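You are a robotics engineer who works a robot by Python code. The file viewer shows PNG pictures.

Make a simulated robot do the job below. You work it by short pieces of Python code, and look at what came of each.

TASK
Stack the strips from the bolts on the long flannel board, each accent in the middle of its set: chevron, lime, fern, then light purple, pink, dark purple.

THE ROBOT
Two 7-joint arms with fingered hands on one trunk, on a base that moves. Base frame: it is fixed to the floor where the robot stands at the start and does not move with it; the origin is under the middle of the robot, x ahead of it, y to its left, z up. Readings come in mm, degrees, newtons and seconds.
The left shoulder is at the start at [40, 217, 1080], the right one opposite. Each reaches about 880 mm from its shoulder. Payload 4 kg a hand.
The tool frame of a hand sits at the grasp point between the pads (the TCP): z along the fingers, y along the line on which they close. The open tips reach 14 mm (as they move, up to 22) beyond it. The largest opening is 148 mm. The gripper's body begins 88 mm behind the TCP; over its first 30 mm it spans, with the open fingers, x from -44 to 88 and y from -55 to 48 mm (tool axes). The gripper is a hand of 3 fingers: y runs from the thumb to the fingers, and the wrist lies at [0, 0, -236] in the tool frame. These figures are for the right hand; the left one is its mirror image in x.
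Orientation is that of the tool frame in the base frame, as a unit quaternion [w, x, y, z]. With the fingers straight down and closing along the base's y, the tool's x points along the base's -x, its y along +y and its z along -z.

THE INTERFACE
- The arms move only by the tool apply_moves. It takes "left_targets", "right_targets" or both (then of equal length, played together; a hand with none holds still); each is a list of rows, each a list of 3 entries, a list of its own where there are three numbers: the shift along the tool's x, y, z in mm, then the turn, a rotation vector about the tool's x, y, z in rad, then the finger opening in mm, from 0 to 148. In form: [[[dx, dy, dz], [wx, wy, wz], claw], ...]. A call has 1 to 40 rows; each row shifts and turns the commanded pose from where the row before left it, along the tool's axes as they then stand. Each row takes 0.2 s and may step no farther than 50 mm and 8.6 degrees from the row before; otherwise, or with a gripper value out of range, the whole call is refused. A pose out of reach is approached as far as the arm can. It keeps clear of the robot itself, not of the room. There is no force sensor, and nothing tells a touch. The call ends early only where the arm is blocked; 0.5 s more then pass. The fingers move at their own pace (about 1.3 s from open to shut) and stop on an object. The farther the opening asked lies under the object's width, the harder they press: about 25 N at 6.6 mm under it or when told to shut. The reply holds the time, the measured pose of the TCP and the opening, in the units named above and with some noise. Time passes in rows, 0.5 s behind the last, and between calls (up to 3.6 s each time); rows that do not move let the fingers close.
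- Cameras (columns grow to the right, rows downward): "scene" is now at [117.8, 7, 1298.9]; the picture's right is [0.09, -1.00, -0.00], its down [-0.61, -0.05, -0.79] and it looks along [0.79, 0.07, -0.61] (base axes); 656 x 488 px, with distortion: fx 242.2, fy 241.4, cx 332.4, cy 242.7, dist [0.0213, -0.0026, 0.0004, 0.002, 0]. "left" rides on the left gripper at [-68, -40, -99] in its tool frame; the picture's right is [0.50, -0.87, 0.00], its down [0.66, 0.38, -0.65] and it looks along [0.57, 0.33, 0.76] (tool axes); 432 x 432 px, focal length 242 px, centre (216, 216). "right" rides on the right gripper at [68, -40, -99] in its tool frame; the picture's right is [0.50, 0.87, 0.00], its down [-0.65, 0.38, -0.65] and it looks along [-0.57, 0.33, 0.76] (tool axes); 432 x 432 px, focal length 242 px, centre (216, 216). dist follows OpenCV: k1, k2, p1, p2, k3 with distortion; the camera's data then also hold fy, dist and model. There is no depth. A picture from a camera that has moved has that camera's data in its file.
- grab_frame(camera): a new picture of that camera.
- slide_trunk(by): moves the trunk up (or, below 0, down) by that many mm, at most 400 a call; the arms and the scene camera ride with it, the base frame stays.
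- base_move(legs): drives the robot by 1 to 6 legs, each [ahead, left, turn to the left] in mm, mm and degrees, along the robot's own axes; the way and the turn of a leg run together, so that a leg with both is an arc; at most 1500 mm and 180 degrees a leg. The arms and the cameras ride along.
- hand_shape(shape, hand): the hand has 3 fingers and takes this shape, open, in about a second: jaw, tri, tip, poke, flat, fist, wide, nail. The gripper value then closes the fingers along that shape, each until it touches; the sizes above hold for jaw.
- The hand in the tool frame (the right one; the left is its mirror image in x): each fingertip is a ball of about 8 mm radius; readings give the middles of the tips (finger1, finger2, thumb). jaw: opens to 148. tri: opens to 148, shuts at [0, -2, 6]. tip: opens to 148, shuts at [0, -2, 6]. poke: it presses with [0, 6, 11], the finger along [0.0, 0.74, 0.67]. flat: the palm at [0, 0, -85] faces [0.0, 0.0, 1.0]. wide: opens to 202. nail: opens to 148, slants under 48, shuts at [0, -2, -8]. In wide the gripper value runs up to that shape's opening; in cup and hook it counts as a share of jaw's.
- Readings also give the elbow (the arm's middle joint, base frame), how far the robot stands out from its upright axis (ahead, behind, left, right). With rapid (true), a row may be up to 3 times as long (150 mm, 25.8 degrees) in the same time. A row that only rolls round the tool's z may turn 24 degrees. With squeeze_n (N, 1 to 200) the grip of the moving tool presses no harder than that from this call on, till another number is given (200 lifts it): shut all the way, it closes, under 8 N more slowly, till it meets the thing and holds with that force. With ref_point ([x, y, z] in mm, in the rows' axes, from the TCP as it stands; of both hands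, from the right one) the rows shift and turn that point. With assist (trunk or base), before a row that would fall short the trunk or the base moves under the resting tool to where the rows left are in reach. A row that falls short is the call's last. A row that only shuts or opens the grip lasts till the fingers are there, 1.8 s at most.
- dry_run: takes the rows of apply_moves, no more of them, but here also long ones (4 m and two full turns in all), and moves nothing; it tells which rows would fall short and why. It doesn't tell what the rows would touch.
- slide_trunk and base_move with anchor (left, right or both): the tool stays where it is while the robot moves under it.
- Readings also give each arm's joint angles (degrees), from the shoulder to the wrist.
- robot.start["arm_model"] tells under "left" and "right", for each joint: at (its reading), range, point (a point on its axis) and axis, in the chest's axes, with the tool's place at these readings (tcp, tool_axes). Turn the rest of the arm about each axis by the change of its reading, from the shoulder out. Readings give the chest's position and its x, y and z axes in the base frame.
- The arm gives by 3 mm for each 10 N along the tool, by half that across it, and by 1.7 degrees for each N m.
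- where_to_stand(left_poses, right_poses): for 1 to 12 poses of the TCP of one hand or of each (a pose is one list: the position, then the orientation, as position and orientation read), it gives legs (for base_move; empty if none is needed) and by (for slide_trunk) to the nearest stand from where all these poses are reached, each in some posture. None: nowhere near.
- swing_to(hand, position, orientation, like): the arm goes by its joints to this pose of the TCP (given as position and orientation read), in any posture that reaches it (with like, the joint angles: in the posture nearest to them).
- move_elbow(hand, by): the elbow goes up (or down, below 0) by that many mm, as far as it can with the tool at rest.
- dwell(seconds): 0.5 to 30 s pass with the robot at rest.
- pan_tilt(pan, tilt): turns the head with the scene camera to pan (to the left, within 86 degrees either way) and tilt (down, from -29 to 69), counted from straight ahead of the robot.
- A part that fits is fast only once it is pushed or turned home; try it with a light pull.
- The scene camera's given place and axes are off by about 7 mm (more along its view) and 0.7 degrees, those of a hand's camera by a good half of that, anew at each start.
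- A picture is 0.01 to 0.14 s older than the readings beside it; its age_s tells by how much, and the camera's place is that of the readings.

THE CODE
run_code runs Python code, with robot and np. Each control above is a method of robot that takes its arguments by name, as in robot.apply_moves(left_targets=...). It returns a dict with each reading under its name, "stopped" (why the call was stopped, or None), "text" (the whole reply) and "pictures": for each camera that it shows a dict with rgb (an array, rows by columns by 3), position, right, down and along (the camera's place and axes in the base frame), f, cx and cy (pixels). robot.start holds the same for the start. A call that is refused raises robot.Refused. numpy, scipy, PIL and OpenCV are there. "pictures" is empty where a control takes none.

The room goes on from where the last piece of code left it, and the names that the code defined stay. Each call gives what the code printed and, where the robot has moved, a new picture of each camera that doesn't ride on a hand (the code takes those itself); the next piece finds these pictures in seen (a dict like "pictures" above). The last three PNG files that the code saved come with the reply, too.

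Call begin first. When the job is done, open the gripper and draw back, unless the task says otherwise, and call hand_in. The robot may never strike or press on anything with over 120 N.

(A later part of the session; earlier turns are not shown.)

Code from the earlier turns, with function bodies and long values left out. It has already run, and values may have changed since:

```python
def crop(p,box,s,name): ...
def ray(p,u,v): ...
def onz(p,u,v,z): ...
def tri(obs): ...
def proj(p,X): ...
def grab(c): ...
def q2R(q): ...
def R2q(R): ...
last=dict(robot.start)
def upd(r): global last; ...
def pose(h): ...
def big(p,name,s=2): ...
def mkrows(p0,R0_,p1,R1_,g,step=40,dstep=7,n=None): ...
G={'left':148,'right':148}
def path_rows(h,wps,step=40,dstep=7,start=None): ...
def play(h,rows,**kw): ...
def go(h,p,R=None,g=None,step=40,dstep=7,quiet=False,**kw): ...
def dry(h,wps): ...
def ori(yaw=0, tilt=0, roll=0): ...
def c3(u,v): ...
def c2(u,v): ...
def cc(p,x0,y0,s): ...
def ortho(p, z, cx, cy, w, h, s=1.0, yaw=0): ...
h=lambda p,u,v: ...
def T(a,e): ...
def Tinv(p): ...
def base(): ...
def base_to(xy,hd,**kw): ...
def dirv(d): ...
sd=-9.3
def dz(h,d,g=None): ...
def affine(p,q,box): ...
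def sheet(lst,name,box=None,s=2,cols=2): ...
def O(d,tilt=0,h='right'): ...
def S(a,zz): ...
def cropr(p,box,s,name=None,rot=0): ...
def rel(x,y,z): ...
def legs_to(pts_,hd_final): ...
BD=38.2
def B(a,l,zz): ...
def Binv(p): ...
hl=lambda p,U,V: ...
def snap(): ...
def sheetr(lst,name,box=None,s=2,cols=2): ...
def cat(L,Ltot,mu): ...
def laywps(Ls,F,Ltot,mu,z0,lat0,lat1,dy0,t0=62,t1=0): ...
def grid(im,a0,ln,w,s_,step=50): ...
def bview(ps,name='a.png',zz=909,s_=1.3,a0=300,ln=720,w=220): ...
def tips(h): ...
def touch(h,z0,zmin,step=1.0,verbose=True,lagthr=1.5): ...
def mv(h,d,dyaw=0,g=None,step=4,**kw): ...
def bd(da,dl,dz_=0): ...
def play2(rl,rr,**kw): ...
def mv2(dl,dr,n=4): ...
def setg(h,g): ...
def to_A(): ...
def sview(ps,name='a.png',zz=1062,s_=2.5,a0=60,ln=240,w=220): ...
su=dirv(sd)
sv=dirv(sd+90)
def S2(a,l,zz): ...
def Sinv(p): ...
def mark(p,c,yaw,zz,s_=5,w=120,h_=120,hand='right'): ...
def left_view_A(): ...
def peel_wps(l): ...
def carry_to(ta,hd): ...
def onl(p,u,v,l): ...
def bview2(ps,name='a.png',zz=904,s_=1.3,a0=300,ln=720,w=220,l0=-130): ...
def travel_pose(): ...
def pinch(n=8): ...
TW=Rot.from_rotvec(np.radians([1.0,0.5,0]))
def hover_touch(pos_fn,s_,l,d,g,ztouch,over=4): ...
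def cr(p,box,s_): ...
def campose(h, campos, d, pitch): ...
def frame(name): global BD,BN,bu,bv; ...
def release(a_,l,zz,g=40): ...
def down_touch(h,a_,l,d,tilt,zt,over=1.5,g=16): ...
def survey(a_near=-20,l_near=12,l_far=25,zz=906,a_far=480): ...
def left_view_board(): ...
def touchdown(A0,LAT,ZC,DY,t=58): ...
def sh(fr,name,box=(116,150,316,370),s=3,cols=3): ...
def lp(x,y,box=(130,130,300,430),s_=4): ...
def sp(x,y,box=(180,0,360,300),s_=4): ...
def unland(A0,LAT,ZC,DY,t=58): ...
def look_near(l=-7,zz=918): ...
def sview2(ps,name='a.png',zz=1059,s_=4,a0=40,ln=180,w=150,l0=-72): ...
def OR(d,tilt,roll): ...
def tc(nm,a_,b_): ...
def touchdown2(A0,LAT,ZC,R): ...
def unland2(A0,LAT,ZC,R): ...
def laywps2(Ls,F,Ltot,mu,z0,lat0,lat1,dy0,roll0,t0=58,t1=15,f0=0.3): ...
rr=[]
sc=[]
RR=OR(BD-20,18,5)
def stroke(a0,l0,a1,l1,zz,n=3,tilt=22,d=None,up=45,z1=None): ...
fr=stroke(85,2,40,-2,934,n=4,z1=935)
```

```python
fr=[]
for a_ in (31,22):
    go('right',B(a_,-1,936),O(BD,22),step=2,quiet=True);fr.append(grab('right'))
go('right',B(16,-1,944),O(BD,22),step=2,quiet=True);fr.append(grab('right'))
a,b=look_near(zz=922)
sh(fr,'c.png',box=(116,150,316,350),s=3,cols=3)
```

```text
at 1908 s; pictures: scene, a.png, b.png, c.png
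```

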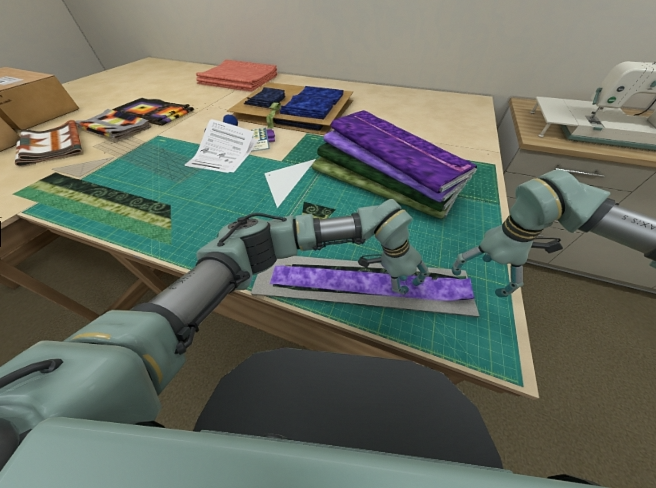

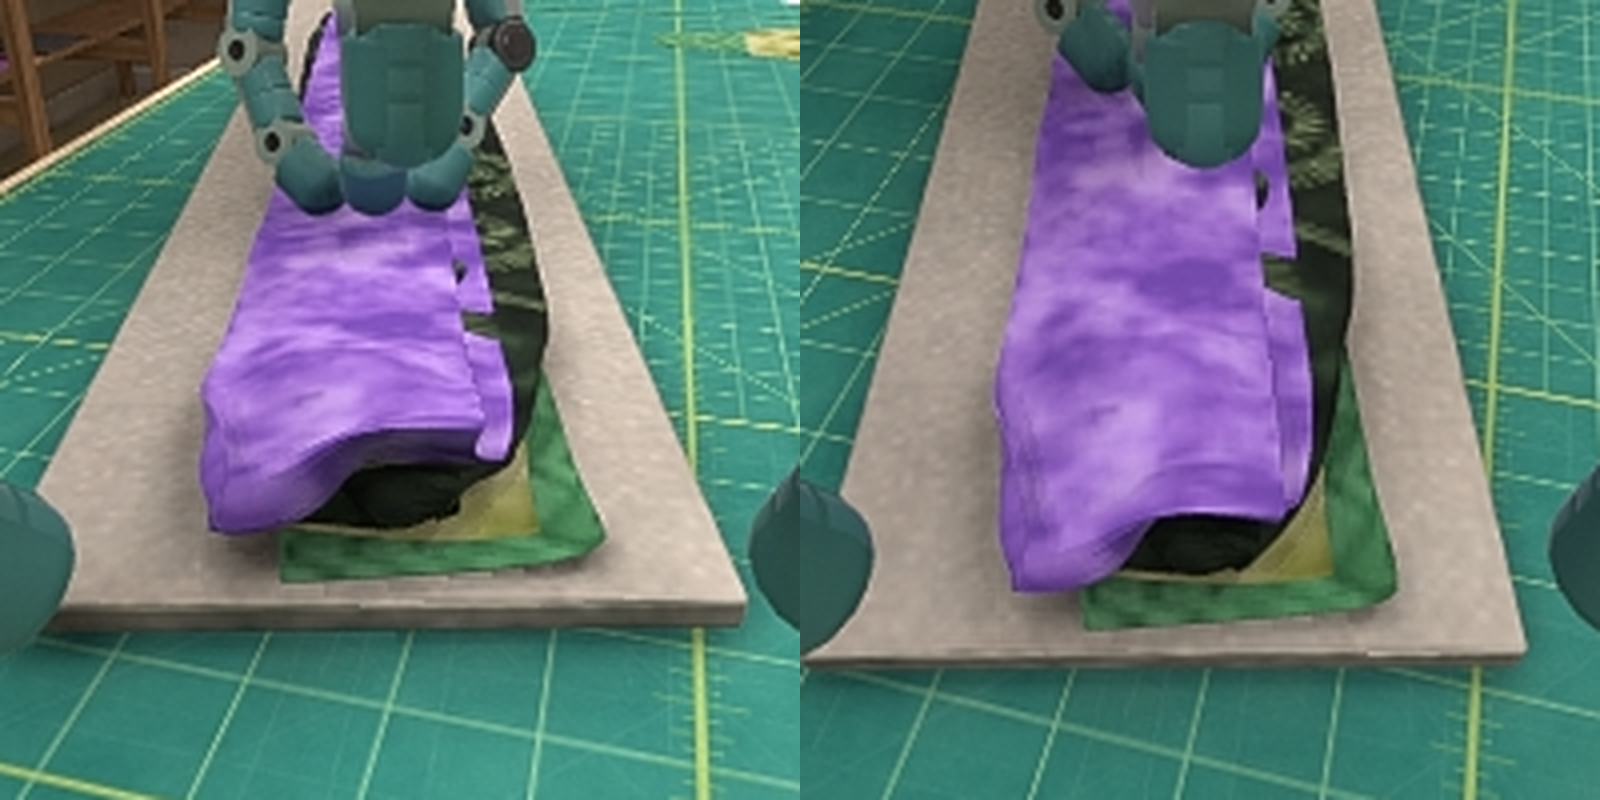

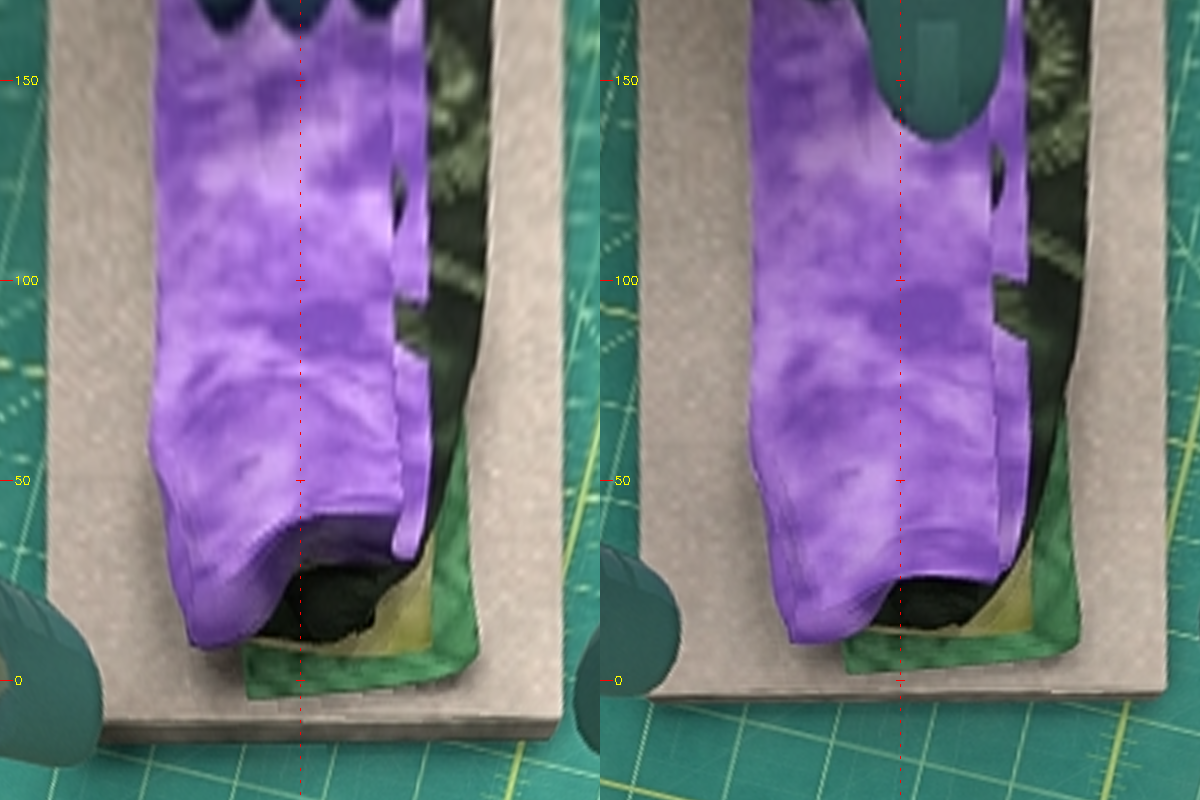

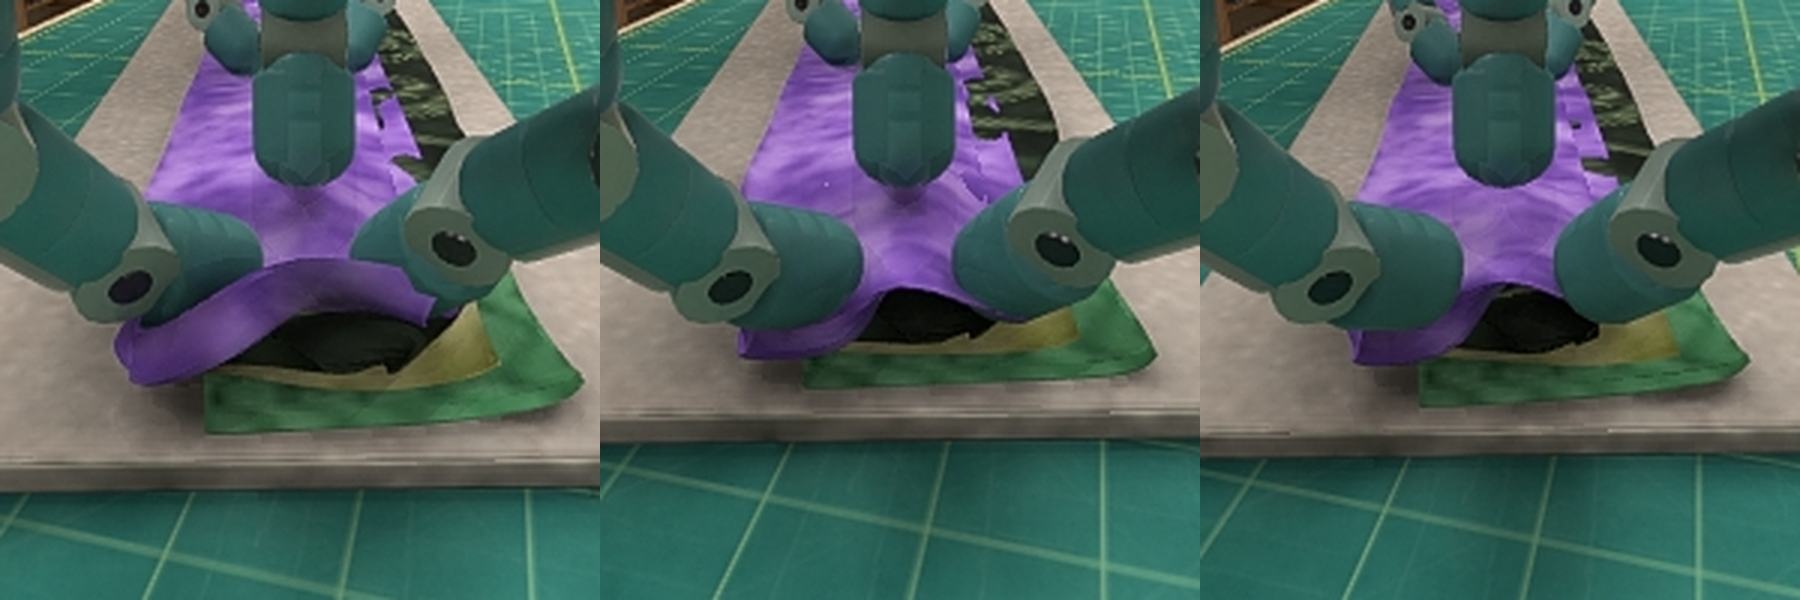

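```python
setg('right',0)
fr=[]
R=O(BD,15)
go('right',B(30,-6,975),R,step=12,quiet=True)
go('right',B(30,-6,945),R,step=4,quiet=True);fr.append(grab('right'))
z=945
for k in range(7):
    r=dz('right',-2);z-=2;print(z,round(r['right_position'][2]-z,1))
fr.append(grab('right'))
upd(robot.dwell(seconds=1))
mv('right',[0,0,12],step=3)
a,b=look_near(zz=922)
sh(fr,'c.png',box=(116,150,316,350),s=3,cols=2)
```

```text
943 -1.4
941 -1.6
939 -1.9
937 -1.9
935 -1.0
933 -1.2
931 -0.5
at 1927 s; pictures: scene, a.png, b.png, c.png
```

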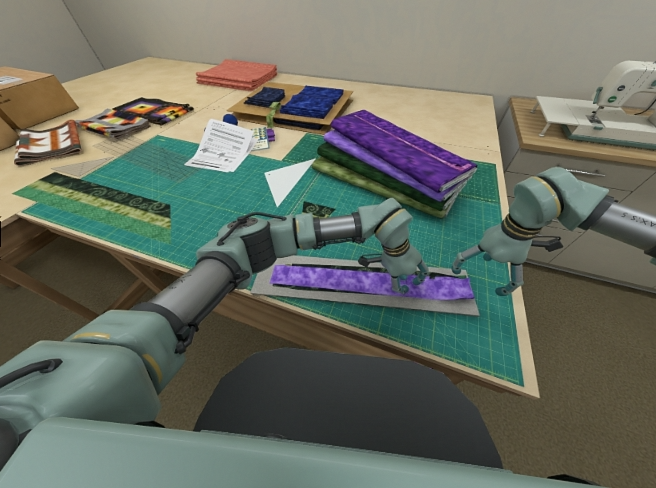

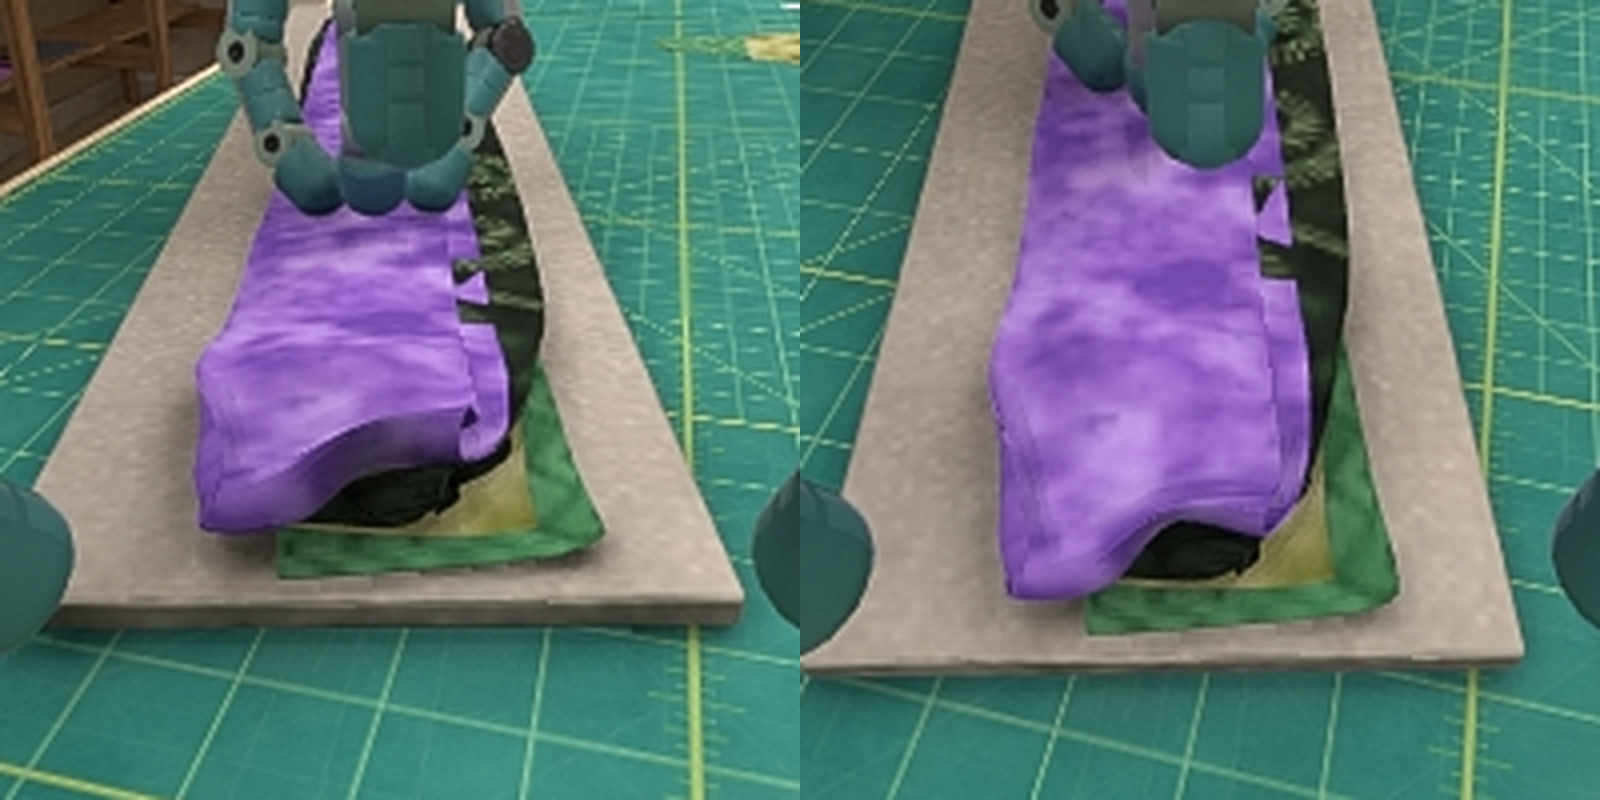

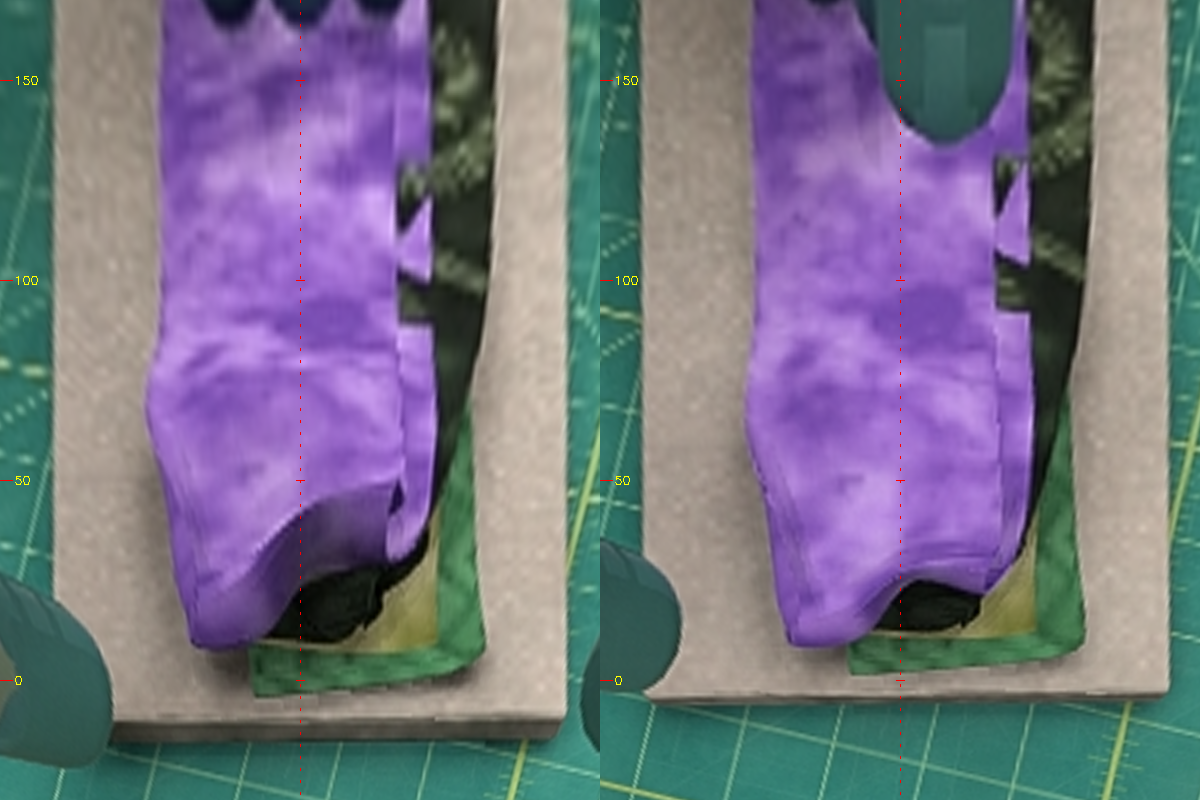

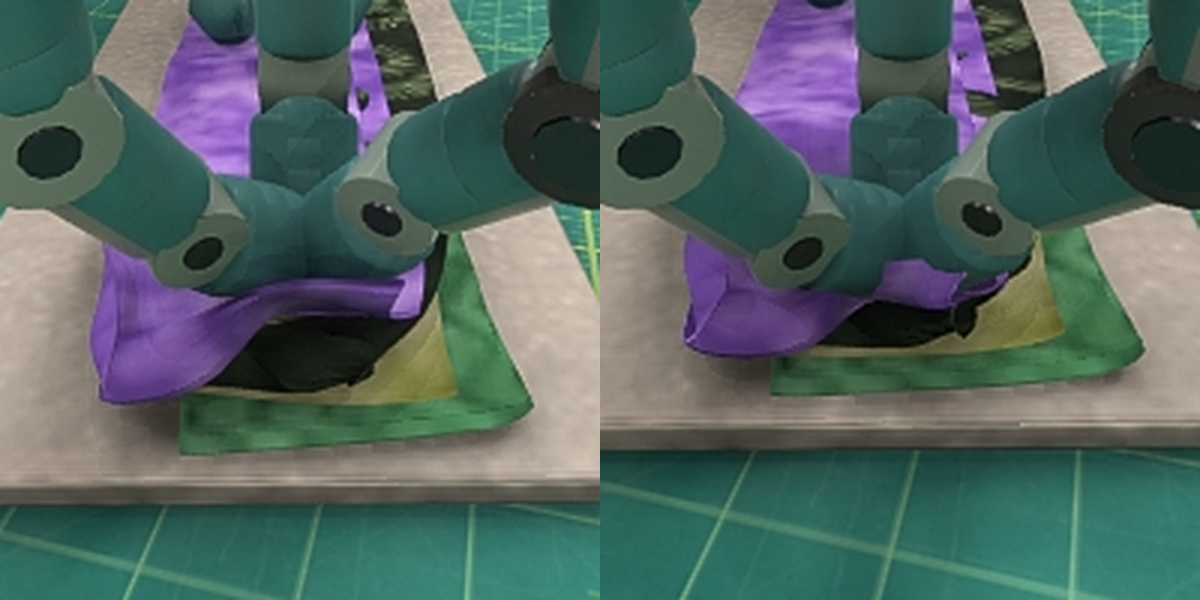

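```python
mv('left',[0,0,14],step=3);mv('left',[0,0,60],step=15)
go('left',B(530,25,1090),O(BD+190,5,'left'),g=120,quiet=True);setg('left',120);l=grab('left')
go('right',B(-20,-7,1000),O(BD,10),g=120,quiet=True);a=grab('right')
bview([l,a,grab('scene')],'c.png',zz=913)
travel_pose()
to_A()
left_view_A()
go('right',S2(0,-78,1180),O(sd,0),g=110,quiet=True)
go('right',S2(-8,-78,1125),O(sd,0),step=15,quiet=True);a=grab('right')
go('right',S2(-50,-78,1095),O(sd,25),step=15,quiet=True);b=grab('right')
sh([a,b],'a.png',box=(116,130,316,330),s=4,cols=2)
sview2([a,b],'b.png',l0=-78)
```

```text
base [  89.9 -193.2   24.2] [-323.   172.8] None [-469.0, 36.0]
at 1962 s; pictures: scene, c.png, a.png, b.png
```

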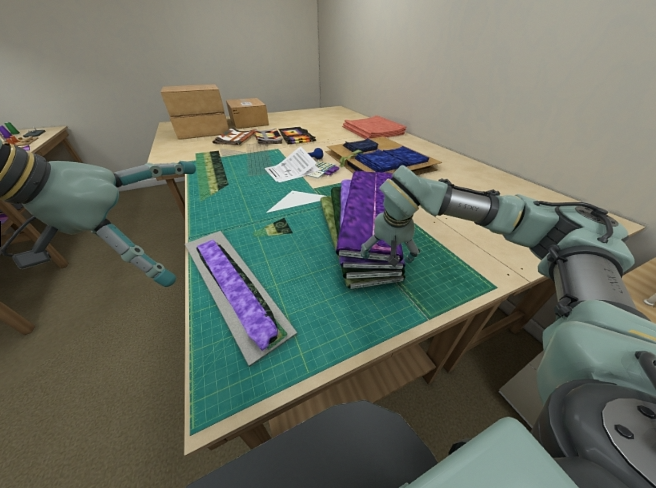

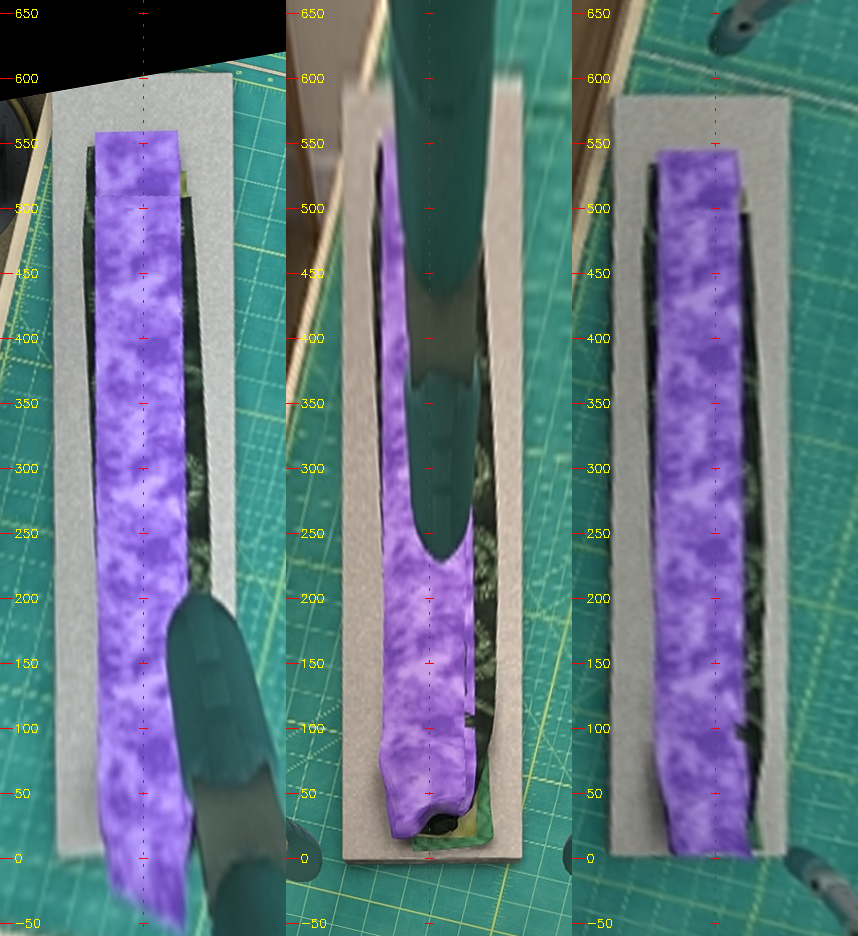

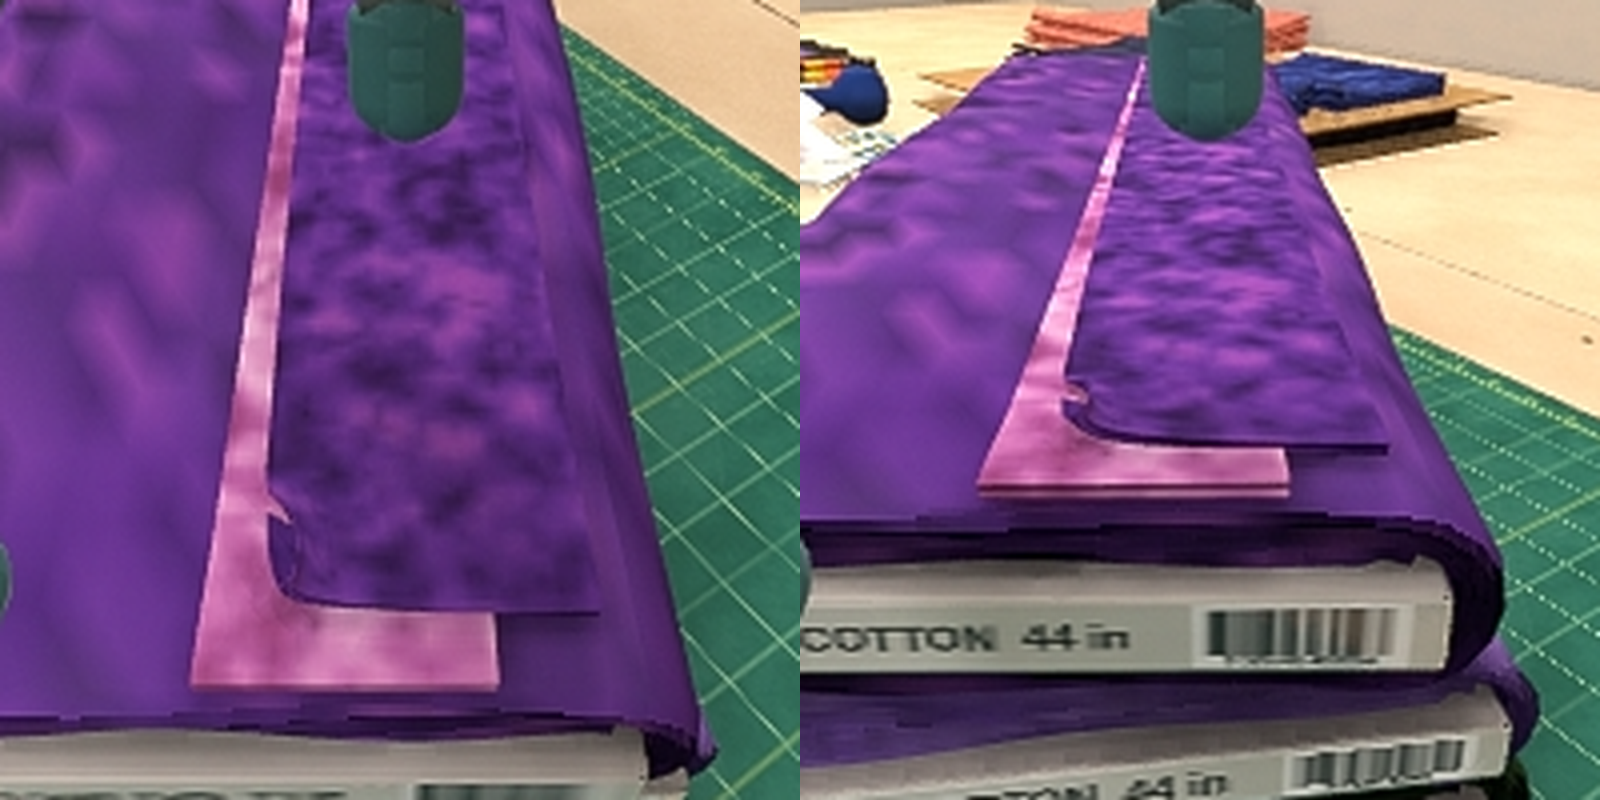

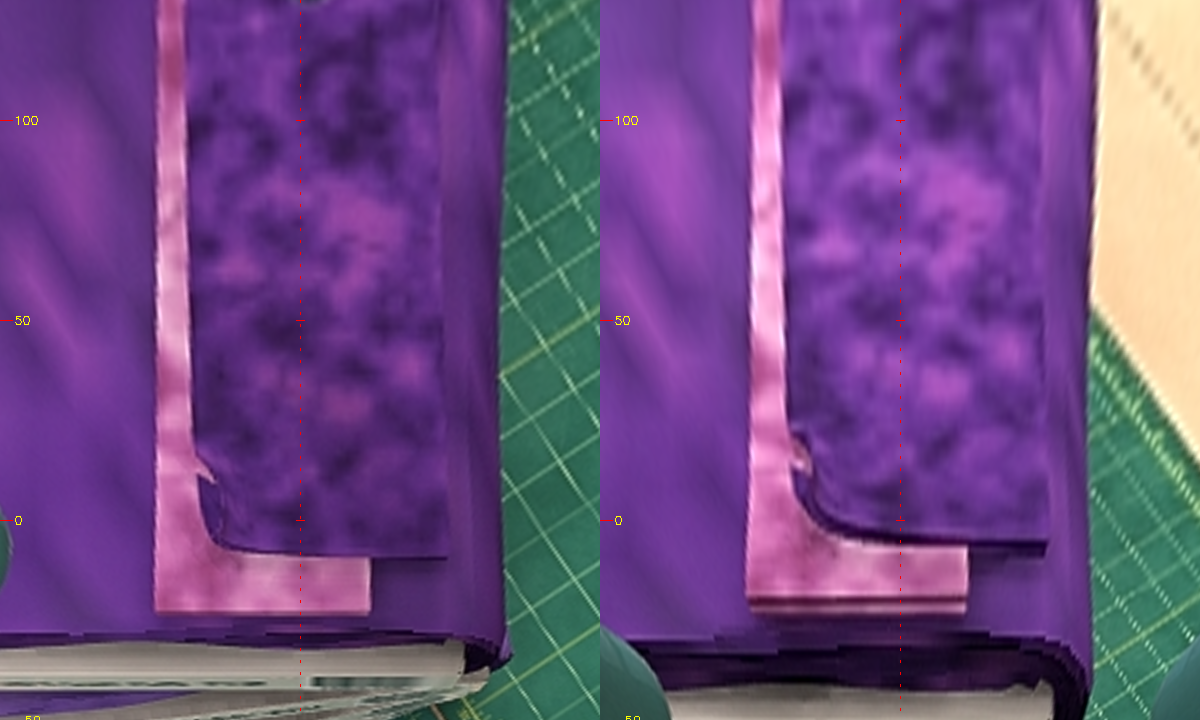

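```python
R=O(sd+0.5,0)*TW
go('right',S2(6,-81,1115),R,g=41,step=15,quiet=True);setg('right',41)
go('right',S2(6,-81,1086),R,step=6,quiet=True)
go('right',S2(6,-81,1075),R,step=3);b=grab('right')
print([Sinv(t) for t in tips('right')])
sh([b],'a.png',box=(116,130,316,330),s=4,cols=1)
```

```text
right at [ 761.3 -355.5 1076. ] err [ 1.4 -2.   1. ] ang 0.4 open 41.3
[array([  -7. ,  -58.2, 1070.2]), array([  37.2,  -83.2, 1070.8]), array([  -6.3, -108.6, 1070.5])]
at 1967 s; pictures: scene, a.png
```

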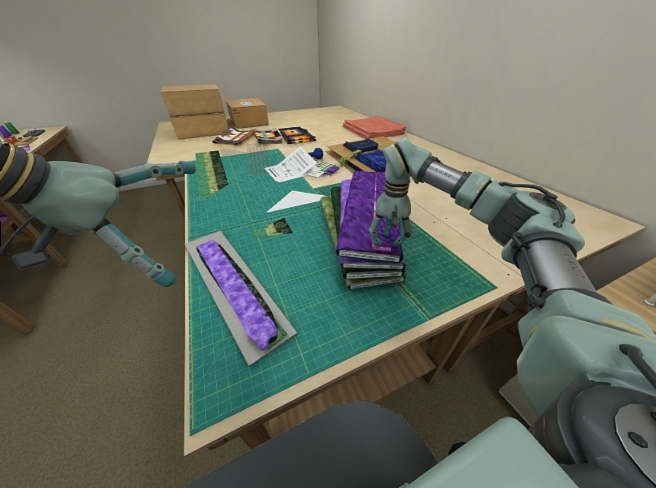

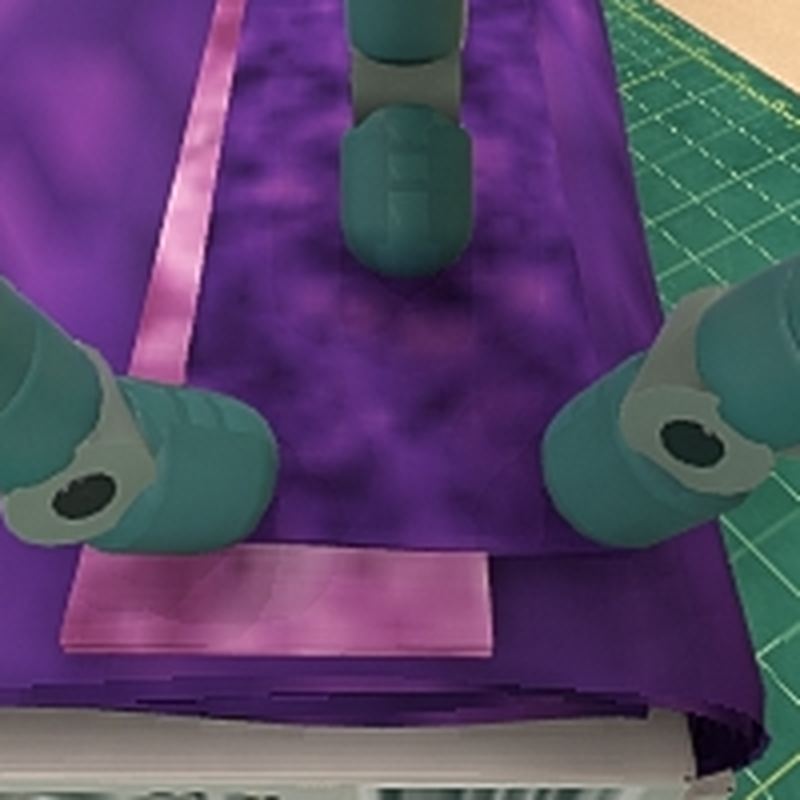

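```python
mv('right',[*(2*sv),0])
z=1075
for k in range(8):
    p0=grab('right');r=dz('right',-1);z-=1;p=grab('right')
    try: sc=(affine(p0,p,(60,10,370,140))[0,0]-1)*100
    except Exception: sc=np.nan
    print(z,round(r['right_position'][2]-z,1),round(sc,2),r['right_opening'])
sh([p],'b.png',box=(116,130,316,330),s=4,cols=1)
print([Sinv(t) for t in tips('right')])
```

```text
1074 1.3 0.4 41.3
1073 -0.9 0.54 41.3
1072 -0.1 0.03 41.3
1071 0.6 0.12 41.4
1070 0.4 0.8 41.4
1069 0.4 -0.15 41.5
1068 1.6 -0.02 40.9
1067 2.6 0.06 40.9
[array([  -6. ,  -56.4, 1063.1]), array([  37. ,  -80.7, 1064.5]), array([  -6.6, -105.8, 1064. ])]
at 1972 s; pictures: scene, b.png
```

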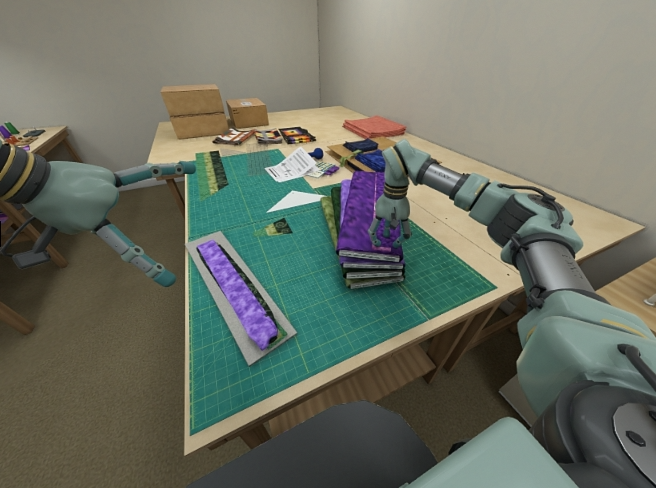

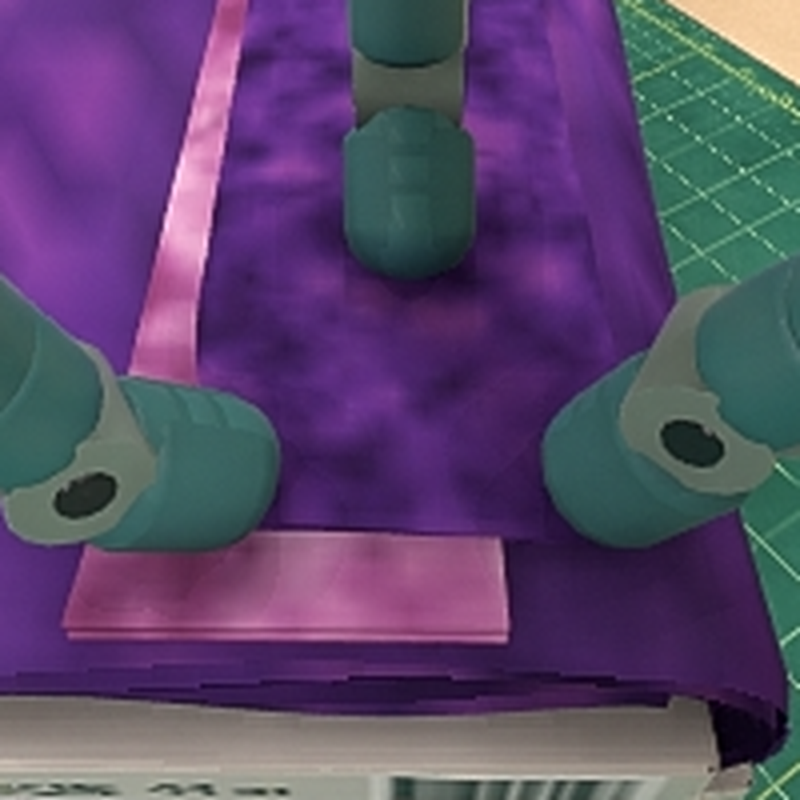

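```python
p,R=pose('right')
rv=R.inv().apply(np.radians(1.5)*np.array([*su,0]))
r=play('right',[[R.inv().apply([0,0,-0.7]).tolist(),rv.tolist(),G['right']]])
print([Sinv(t) for t in tips('right')])
pinch(10)
crop(grab('left'),(60,120,160,200),9,'b.png')
```

```text
[array([  -7.1,  -55.2, 1063.3]), array([  36.3,  -79.9, 1064.2]), array([  -6.5, -106. , 1062.7])]
[762.4, -352.3, 1070.8] 26.3 [[19.3, 11.0, 6.2], [-22.2, 11.3, 5.9], [-0.2, -19.9, 5.6]]
[761.7, -351.3, 1069.1] 6.3 [[7.8, 3.9, 6.3], [-7.8, 3.5, 4.6], [-0.1, -10.9, 5.0]]
[760.6, -353.5, 1077.9] 6.2 [[7.8, 3.9, 6.3], [-7.8, 3.5, 4.6], [-0.1, -10.9, 5.0]]
[761.8, -354.6, 1097.7] 6.2 [[7.8, 3.9, 6.3], [-7.8, 3.5, 4.6], [-0.1, -10.9, 5.0]]
at 1977 s; pictures: scene, a.png, b.png
```

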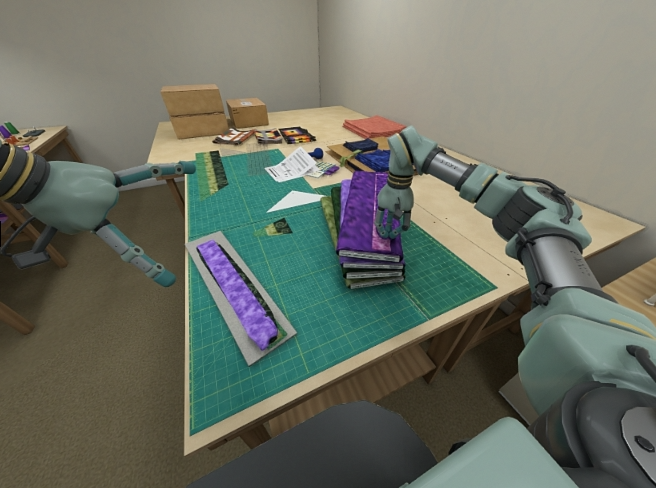

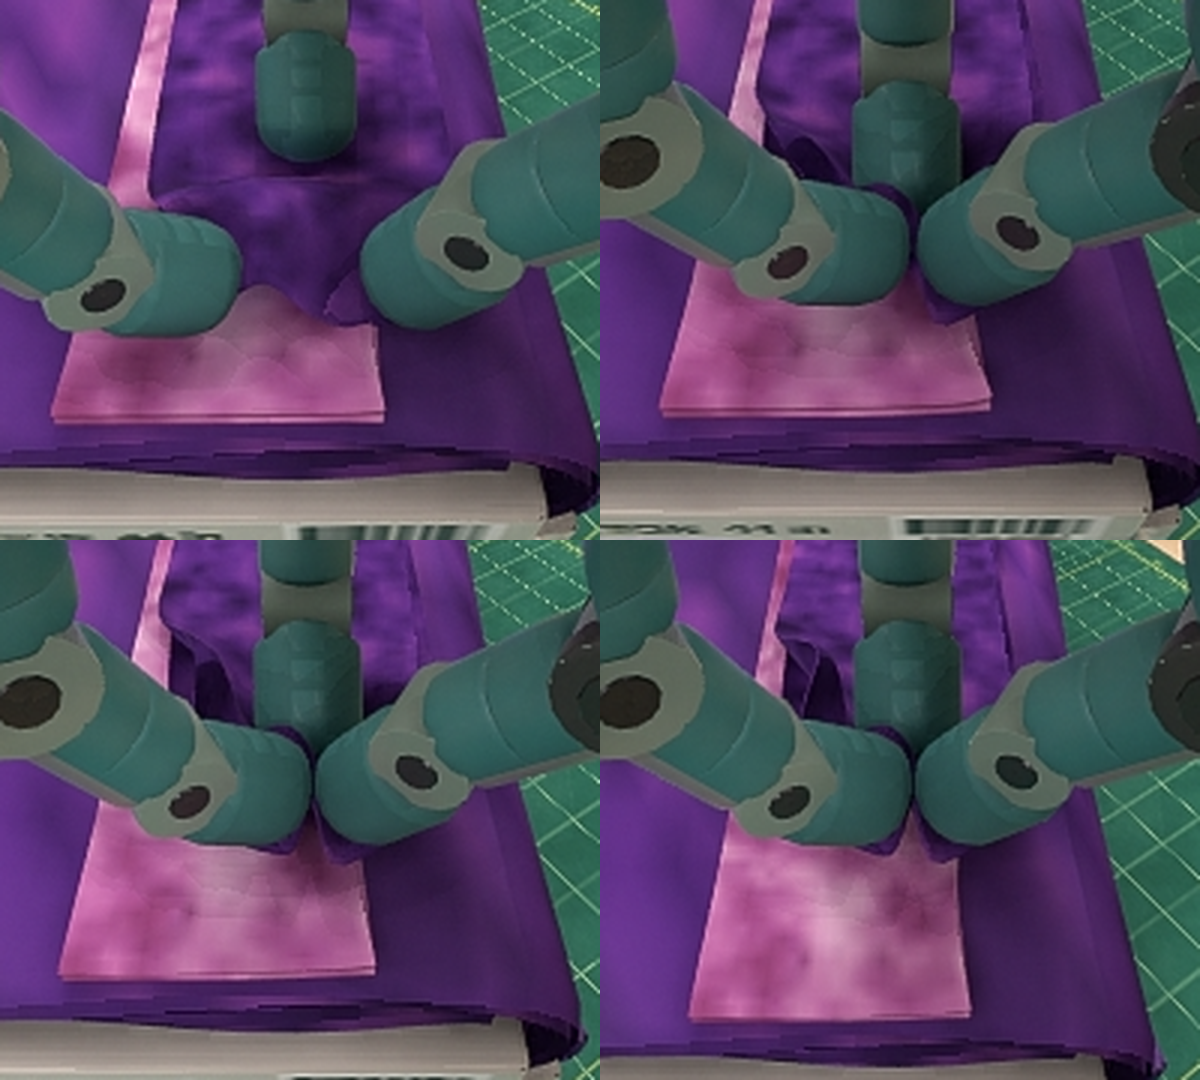

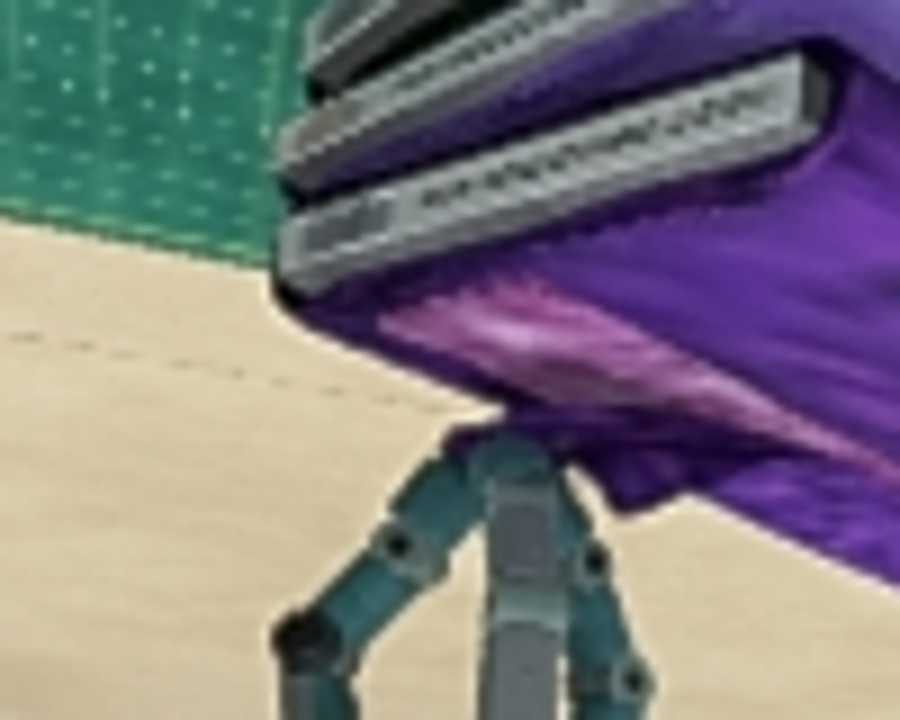

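```python
w=peel_wps(-80)
fr=[];sc=[]
for k in range(len(w)):
    play('right',path_rows('right',[w[k]],step=14,dstep=3));snap();sc.append(grab('scene'))
    print(last['right_opening'],last['right_fingertips'])
upd(robot.dwell(seconds=2))
sh(fr,'a.png',box=(100,0,432,432),s=1.6,cols=3)
crop(grab('scene'),(300,0,480,300),3,'b.png')
```

```text
6.2 [[7.8, 3.9, 6.3], [-7.8, 3.5, 4.6], [-0.1, -10.9, 5.0]]
5.9 [[7.8, 3.9, 6.3], [-7.8, 3.5, 4.6], [-0.1, -10.9, 5.0]]
5.9 [[7.8, 3.9, 6.3], [-7.2, 3.8, 5.5], [-0.1, -10.9, 5.0]]
5.9 [[7.8, 3.9, 6.3], [-7.2, 3.8, 5.5], [-0.1, -10.9, 5.0]]
5.9 [[7.8, 3.9, 6.3], [-7.2, 3.8, 5.5], [-0.1, -10.9, 5.0]]
5.9 [[7.8, 3.9, 6.3], [-7.2, 3.8, 5.5], [-0.1, -10.9, 5.0]]
at 1993 s; pictures: scene, a.png, b.png
```

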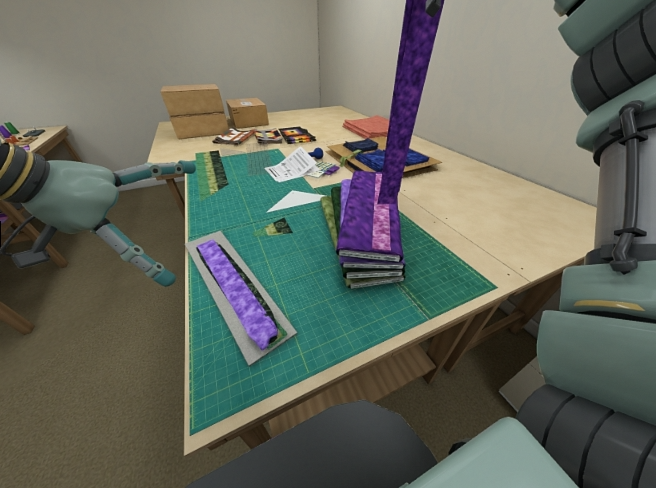

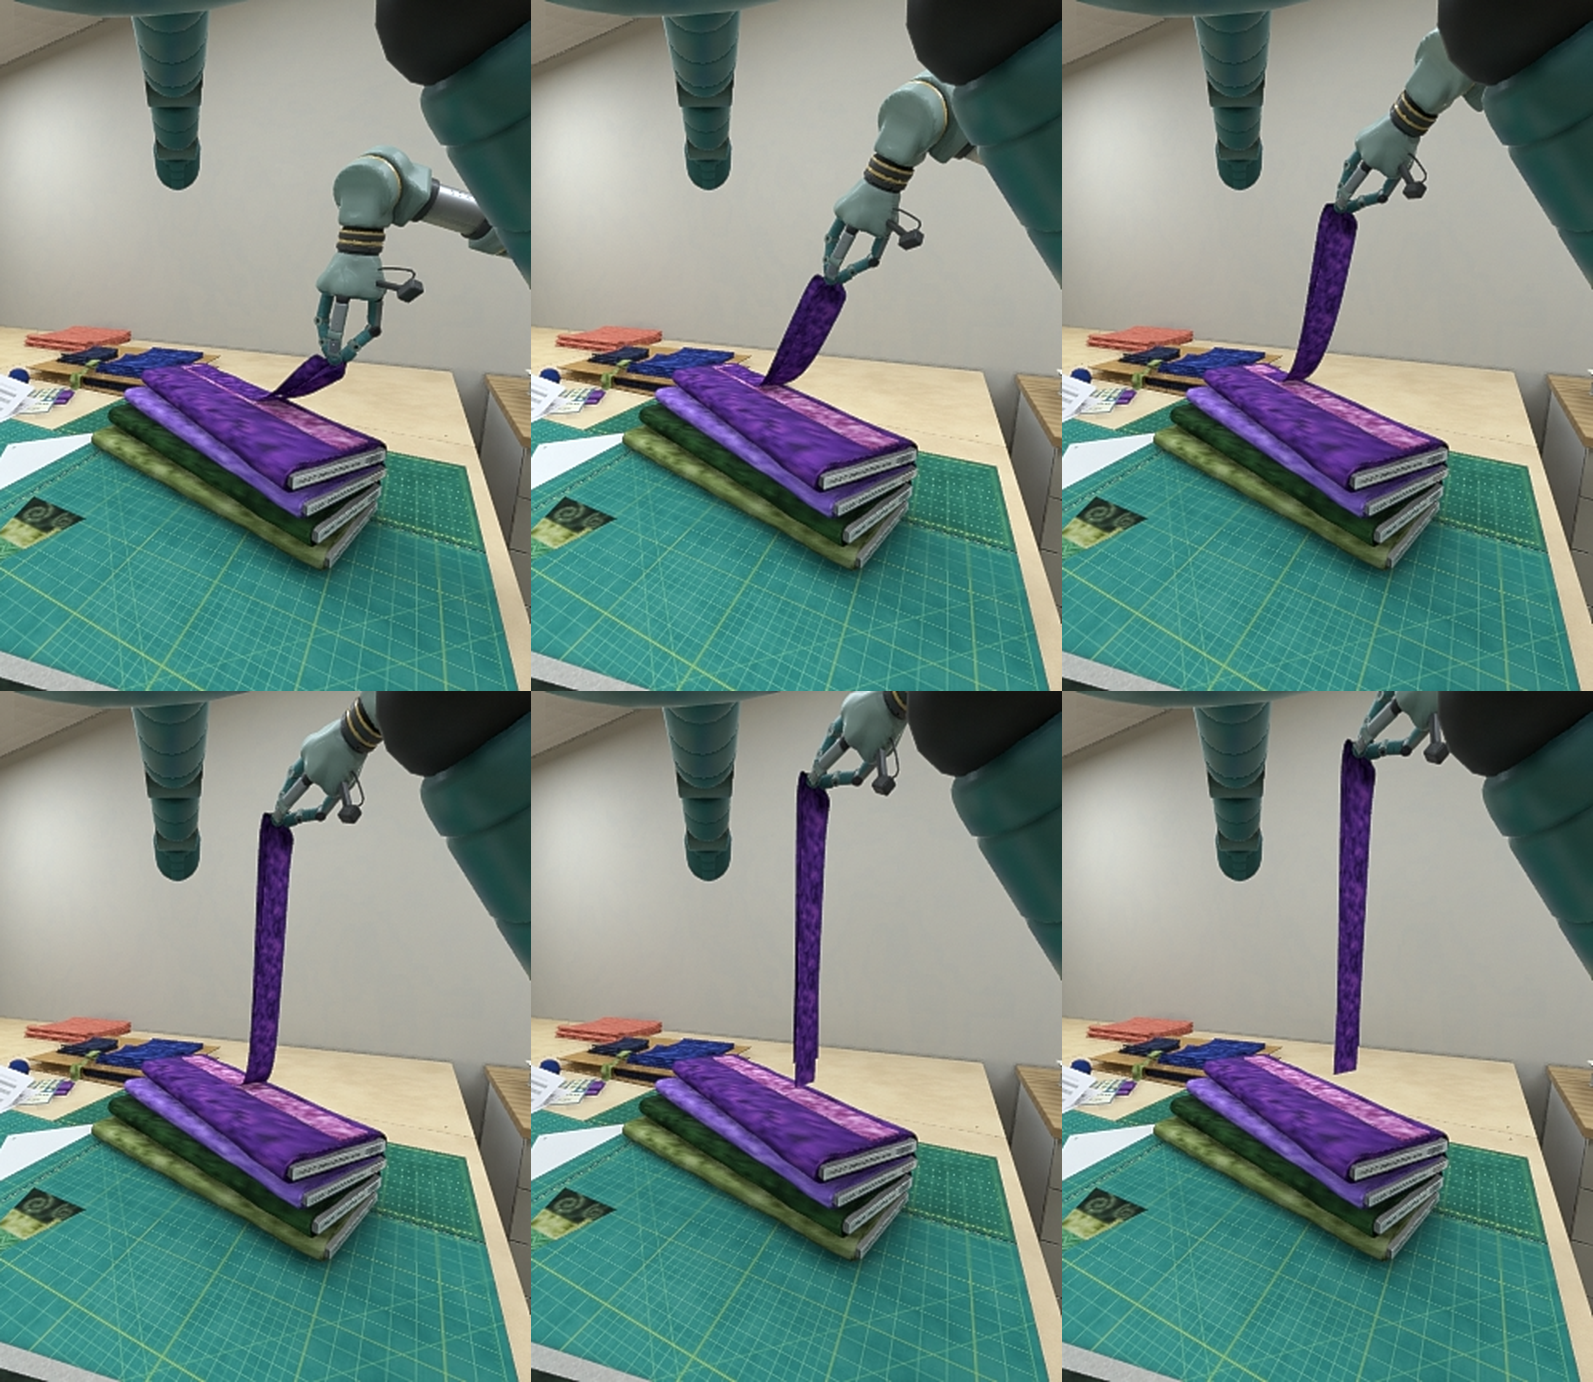

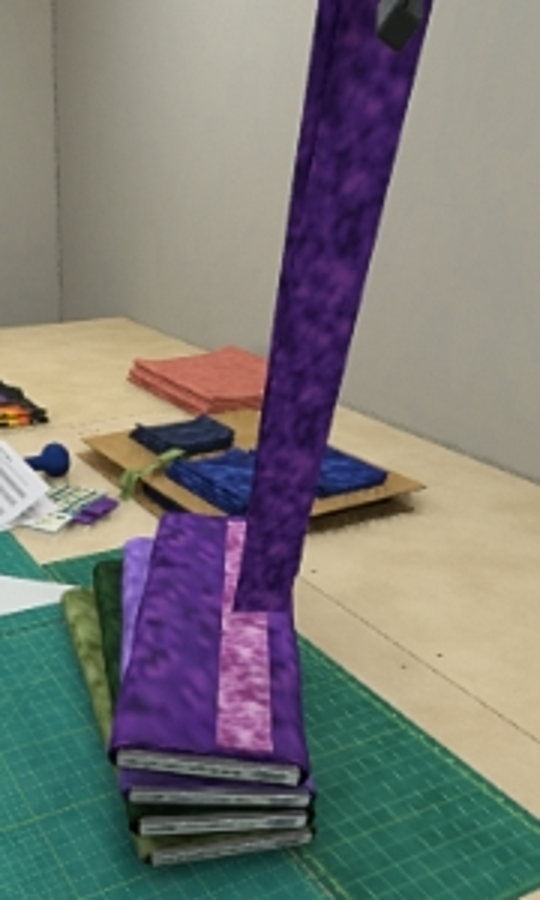

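```python
carry_to(260,-10)
upd(robot.pan_tilt(pan=-30,tilt=50))
wl=[(B(760,60,1170),O(BD+180+30,15,'left')),(B(760,-40,1090),O(BD+200,10,'left'))]
dry('left',wl)
w=[(B(400,-60,1540),O(BD+4,58)),(B(530,-115,1490),O(BD+4,58)),(B(530,-115,1420),O(BD+4,58)),(B(200,-135,1200),O(BD+4,35)),(B(-15,-150,925),O(BD+4,5))]
dry('right',w)
print(Binv(pose('right')[0]),Binv(pose('left')[0]))
```

```text
base [407.4 509.3 -10.2] [ 257.5 -334.7] None 5.9 [-469.0, 37.0]
left hand would fall short: row 5 (row 5: the arm is stretched; short by 127.0 mm and 11.0 degrees; no clear posture reaches the last pose from here; it does with the base 200.0 mm ahead and 0.0 to the left; with assist the robot looks for a place from which the rows are in reach)
left fingertips at the last pose, as now bent (base frame): [[1087.0, 498.0, 1092.0], [1083.0, 312.0, 1118.0], [1248.0, 398.0, 1093.0]]
every row is in reach
right fingertips at the last pose, as now bent (base frame): [[589.0, -163.0, 918.0], [605.0, -159.0, 920.0], [600.0, -175.0, 919.0]]
[ 614.1   17.6 1558.5] [ 748.9  363.1 1299.5]
at 2012 s; pictures: scene
```

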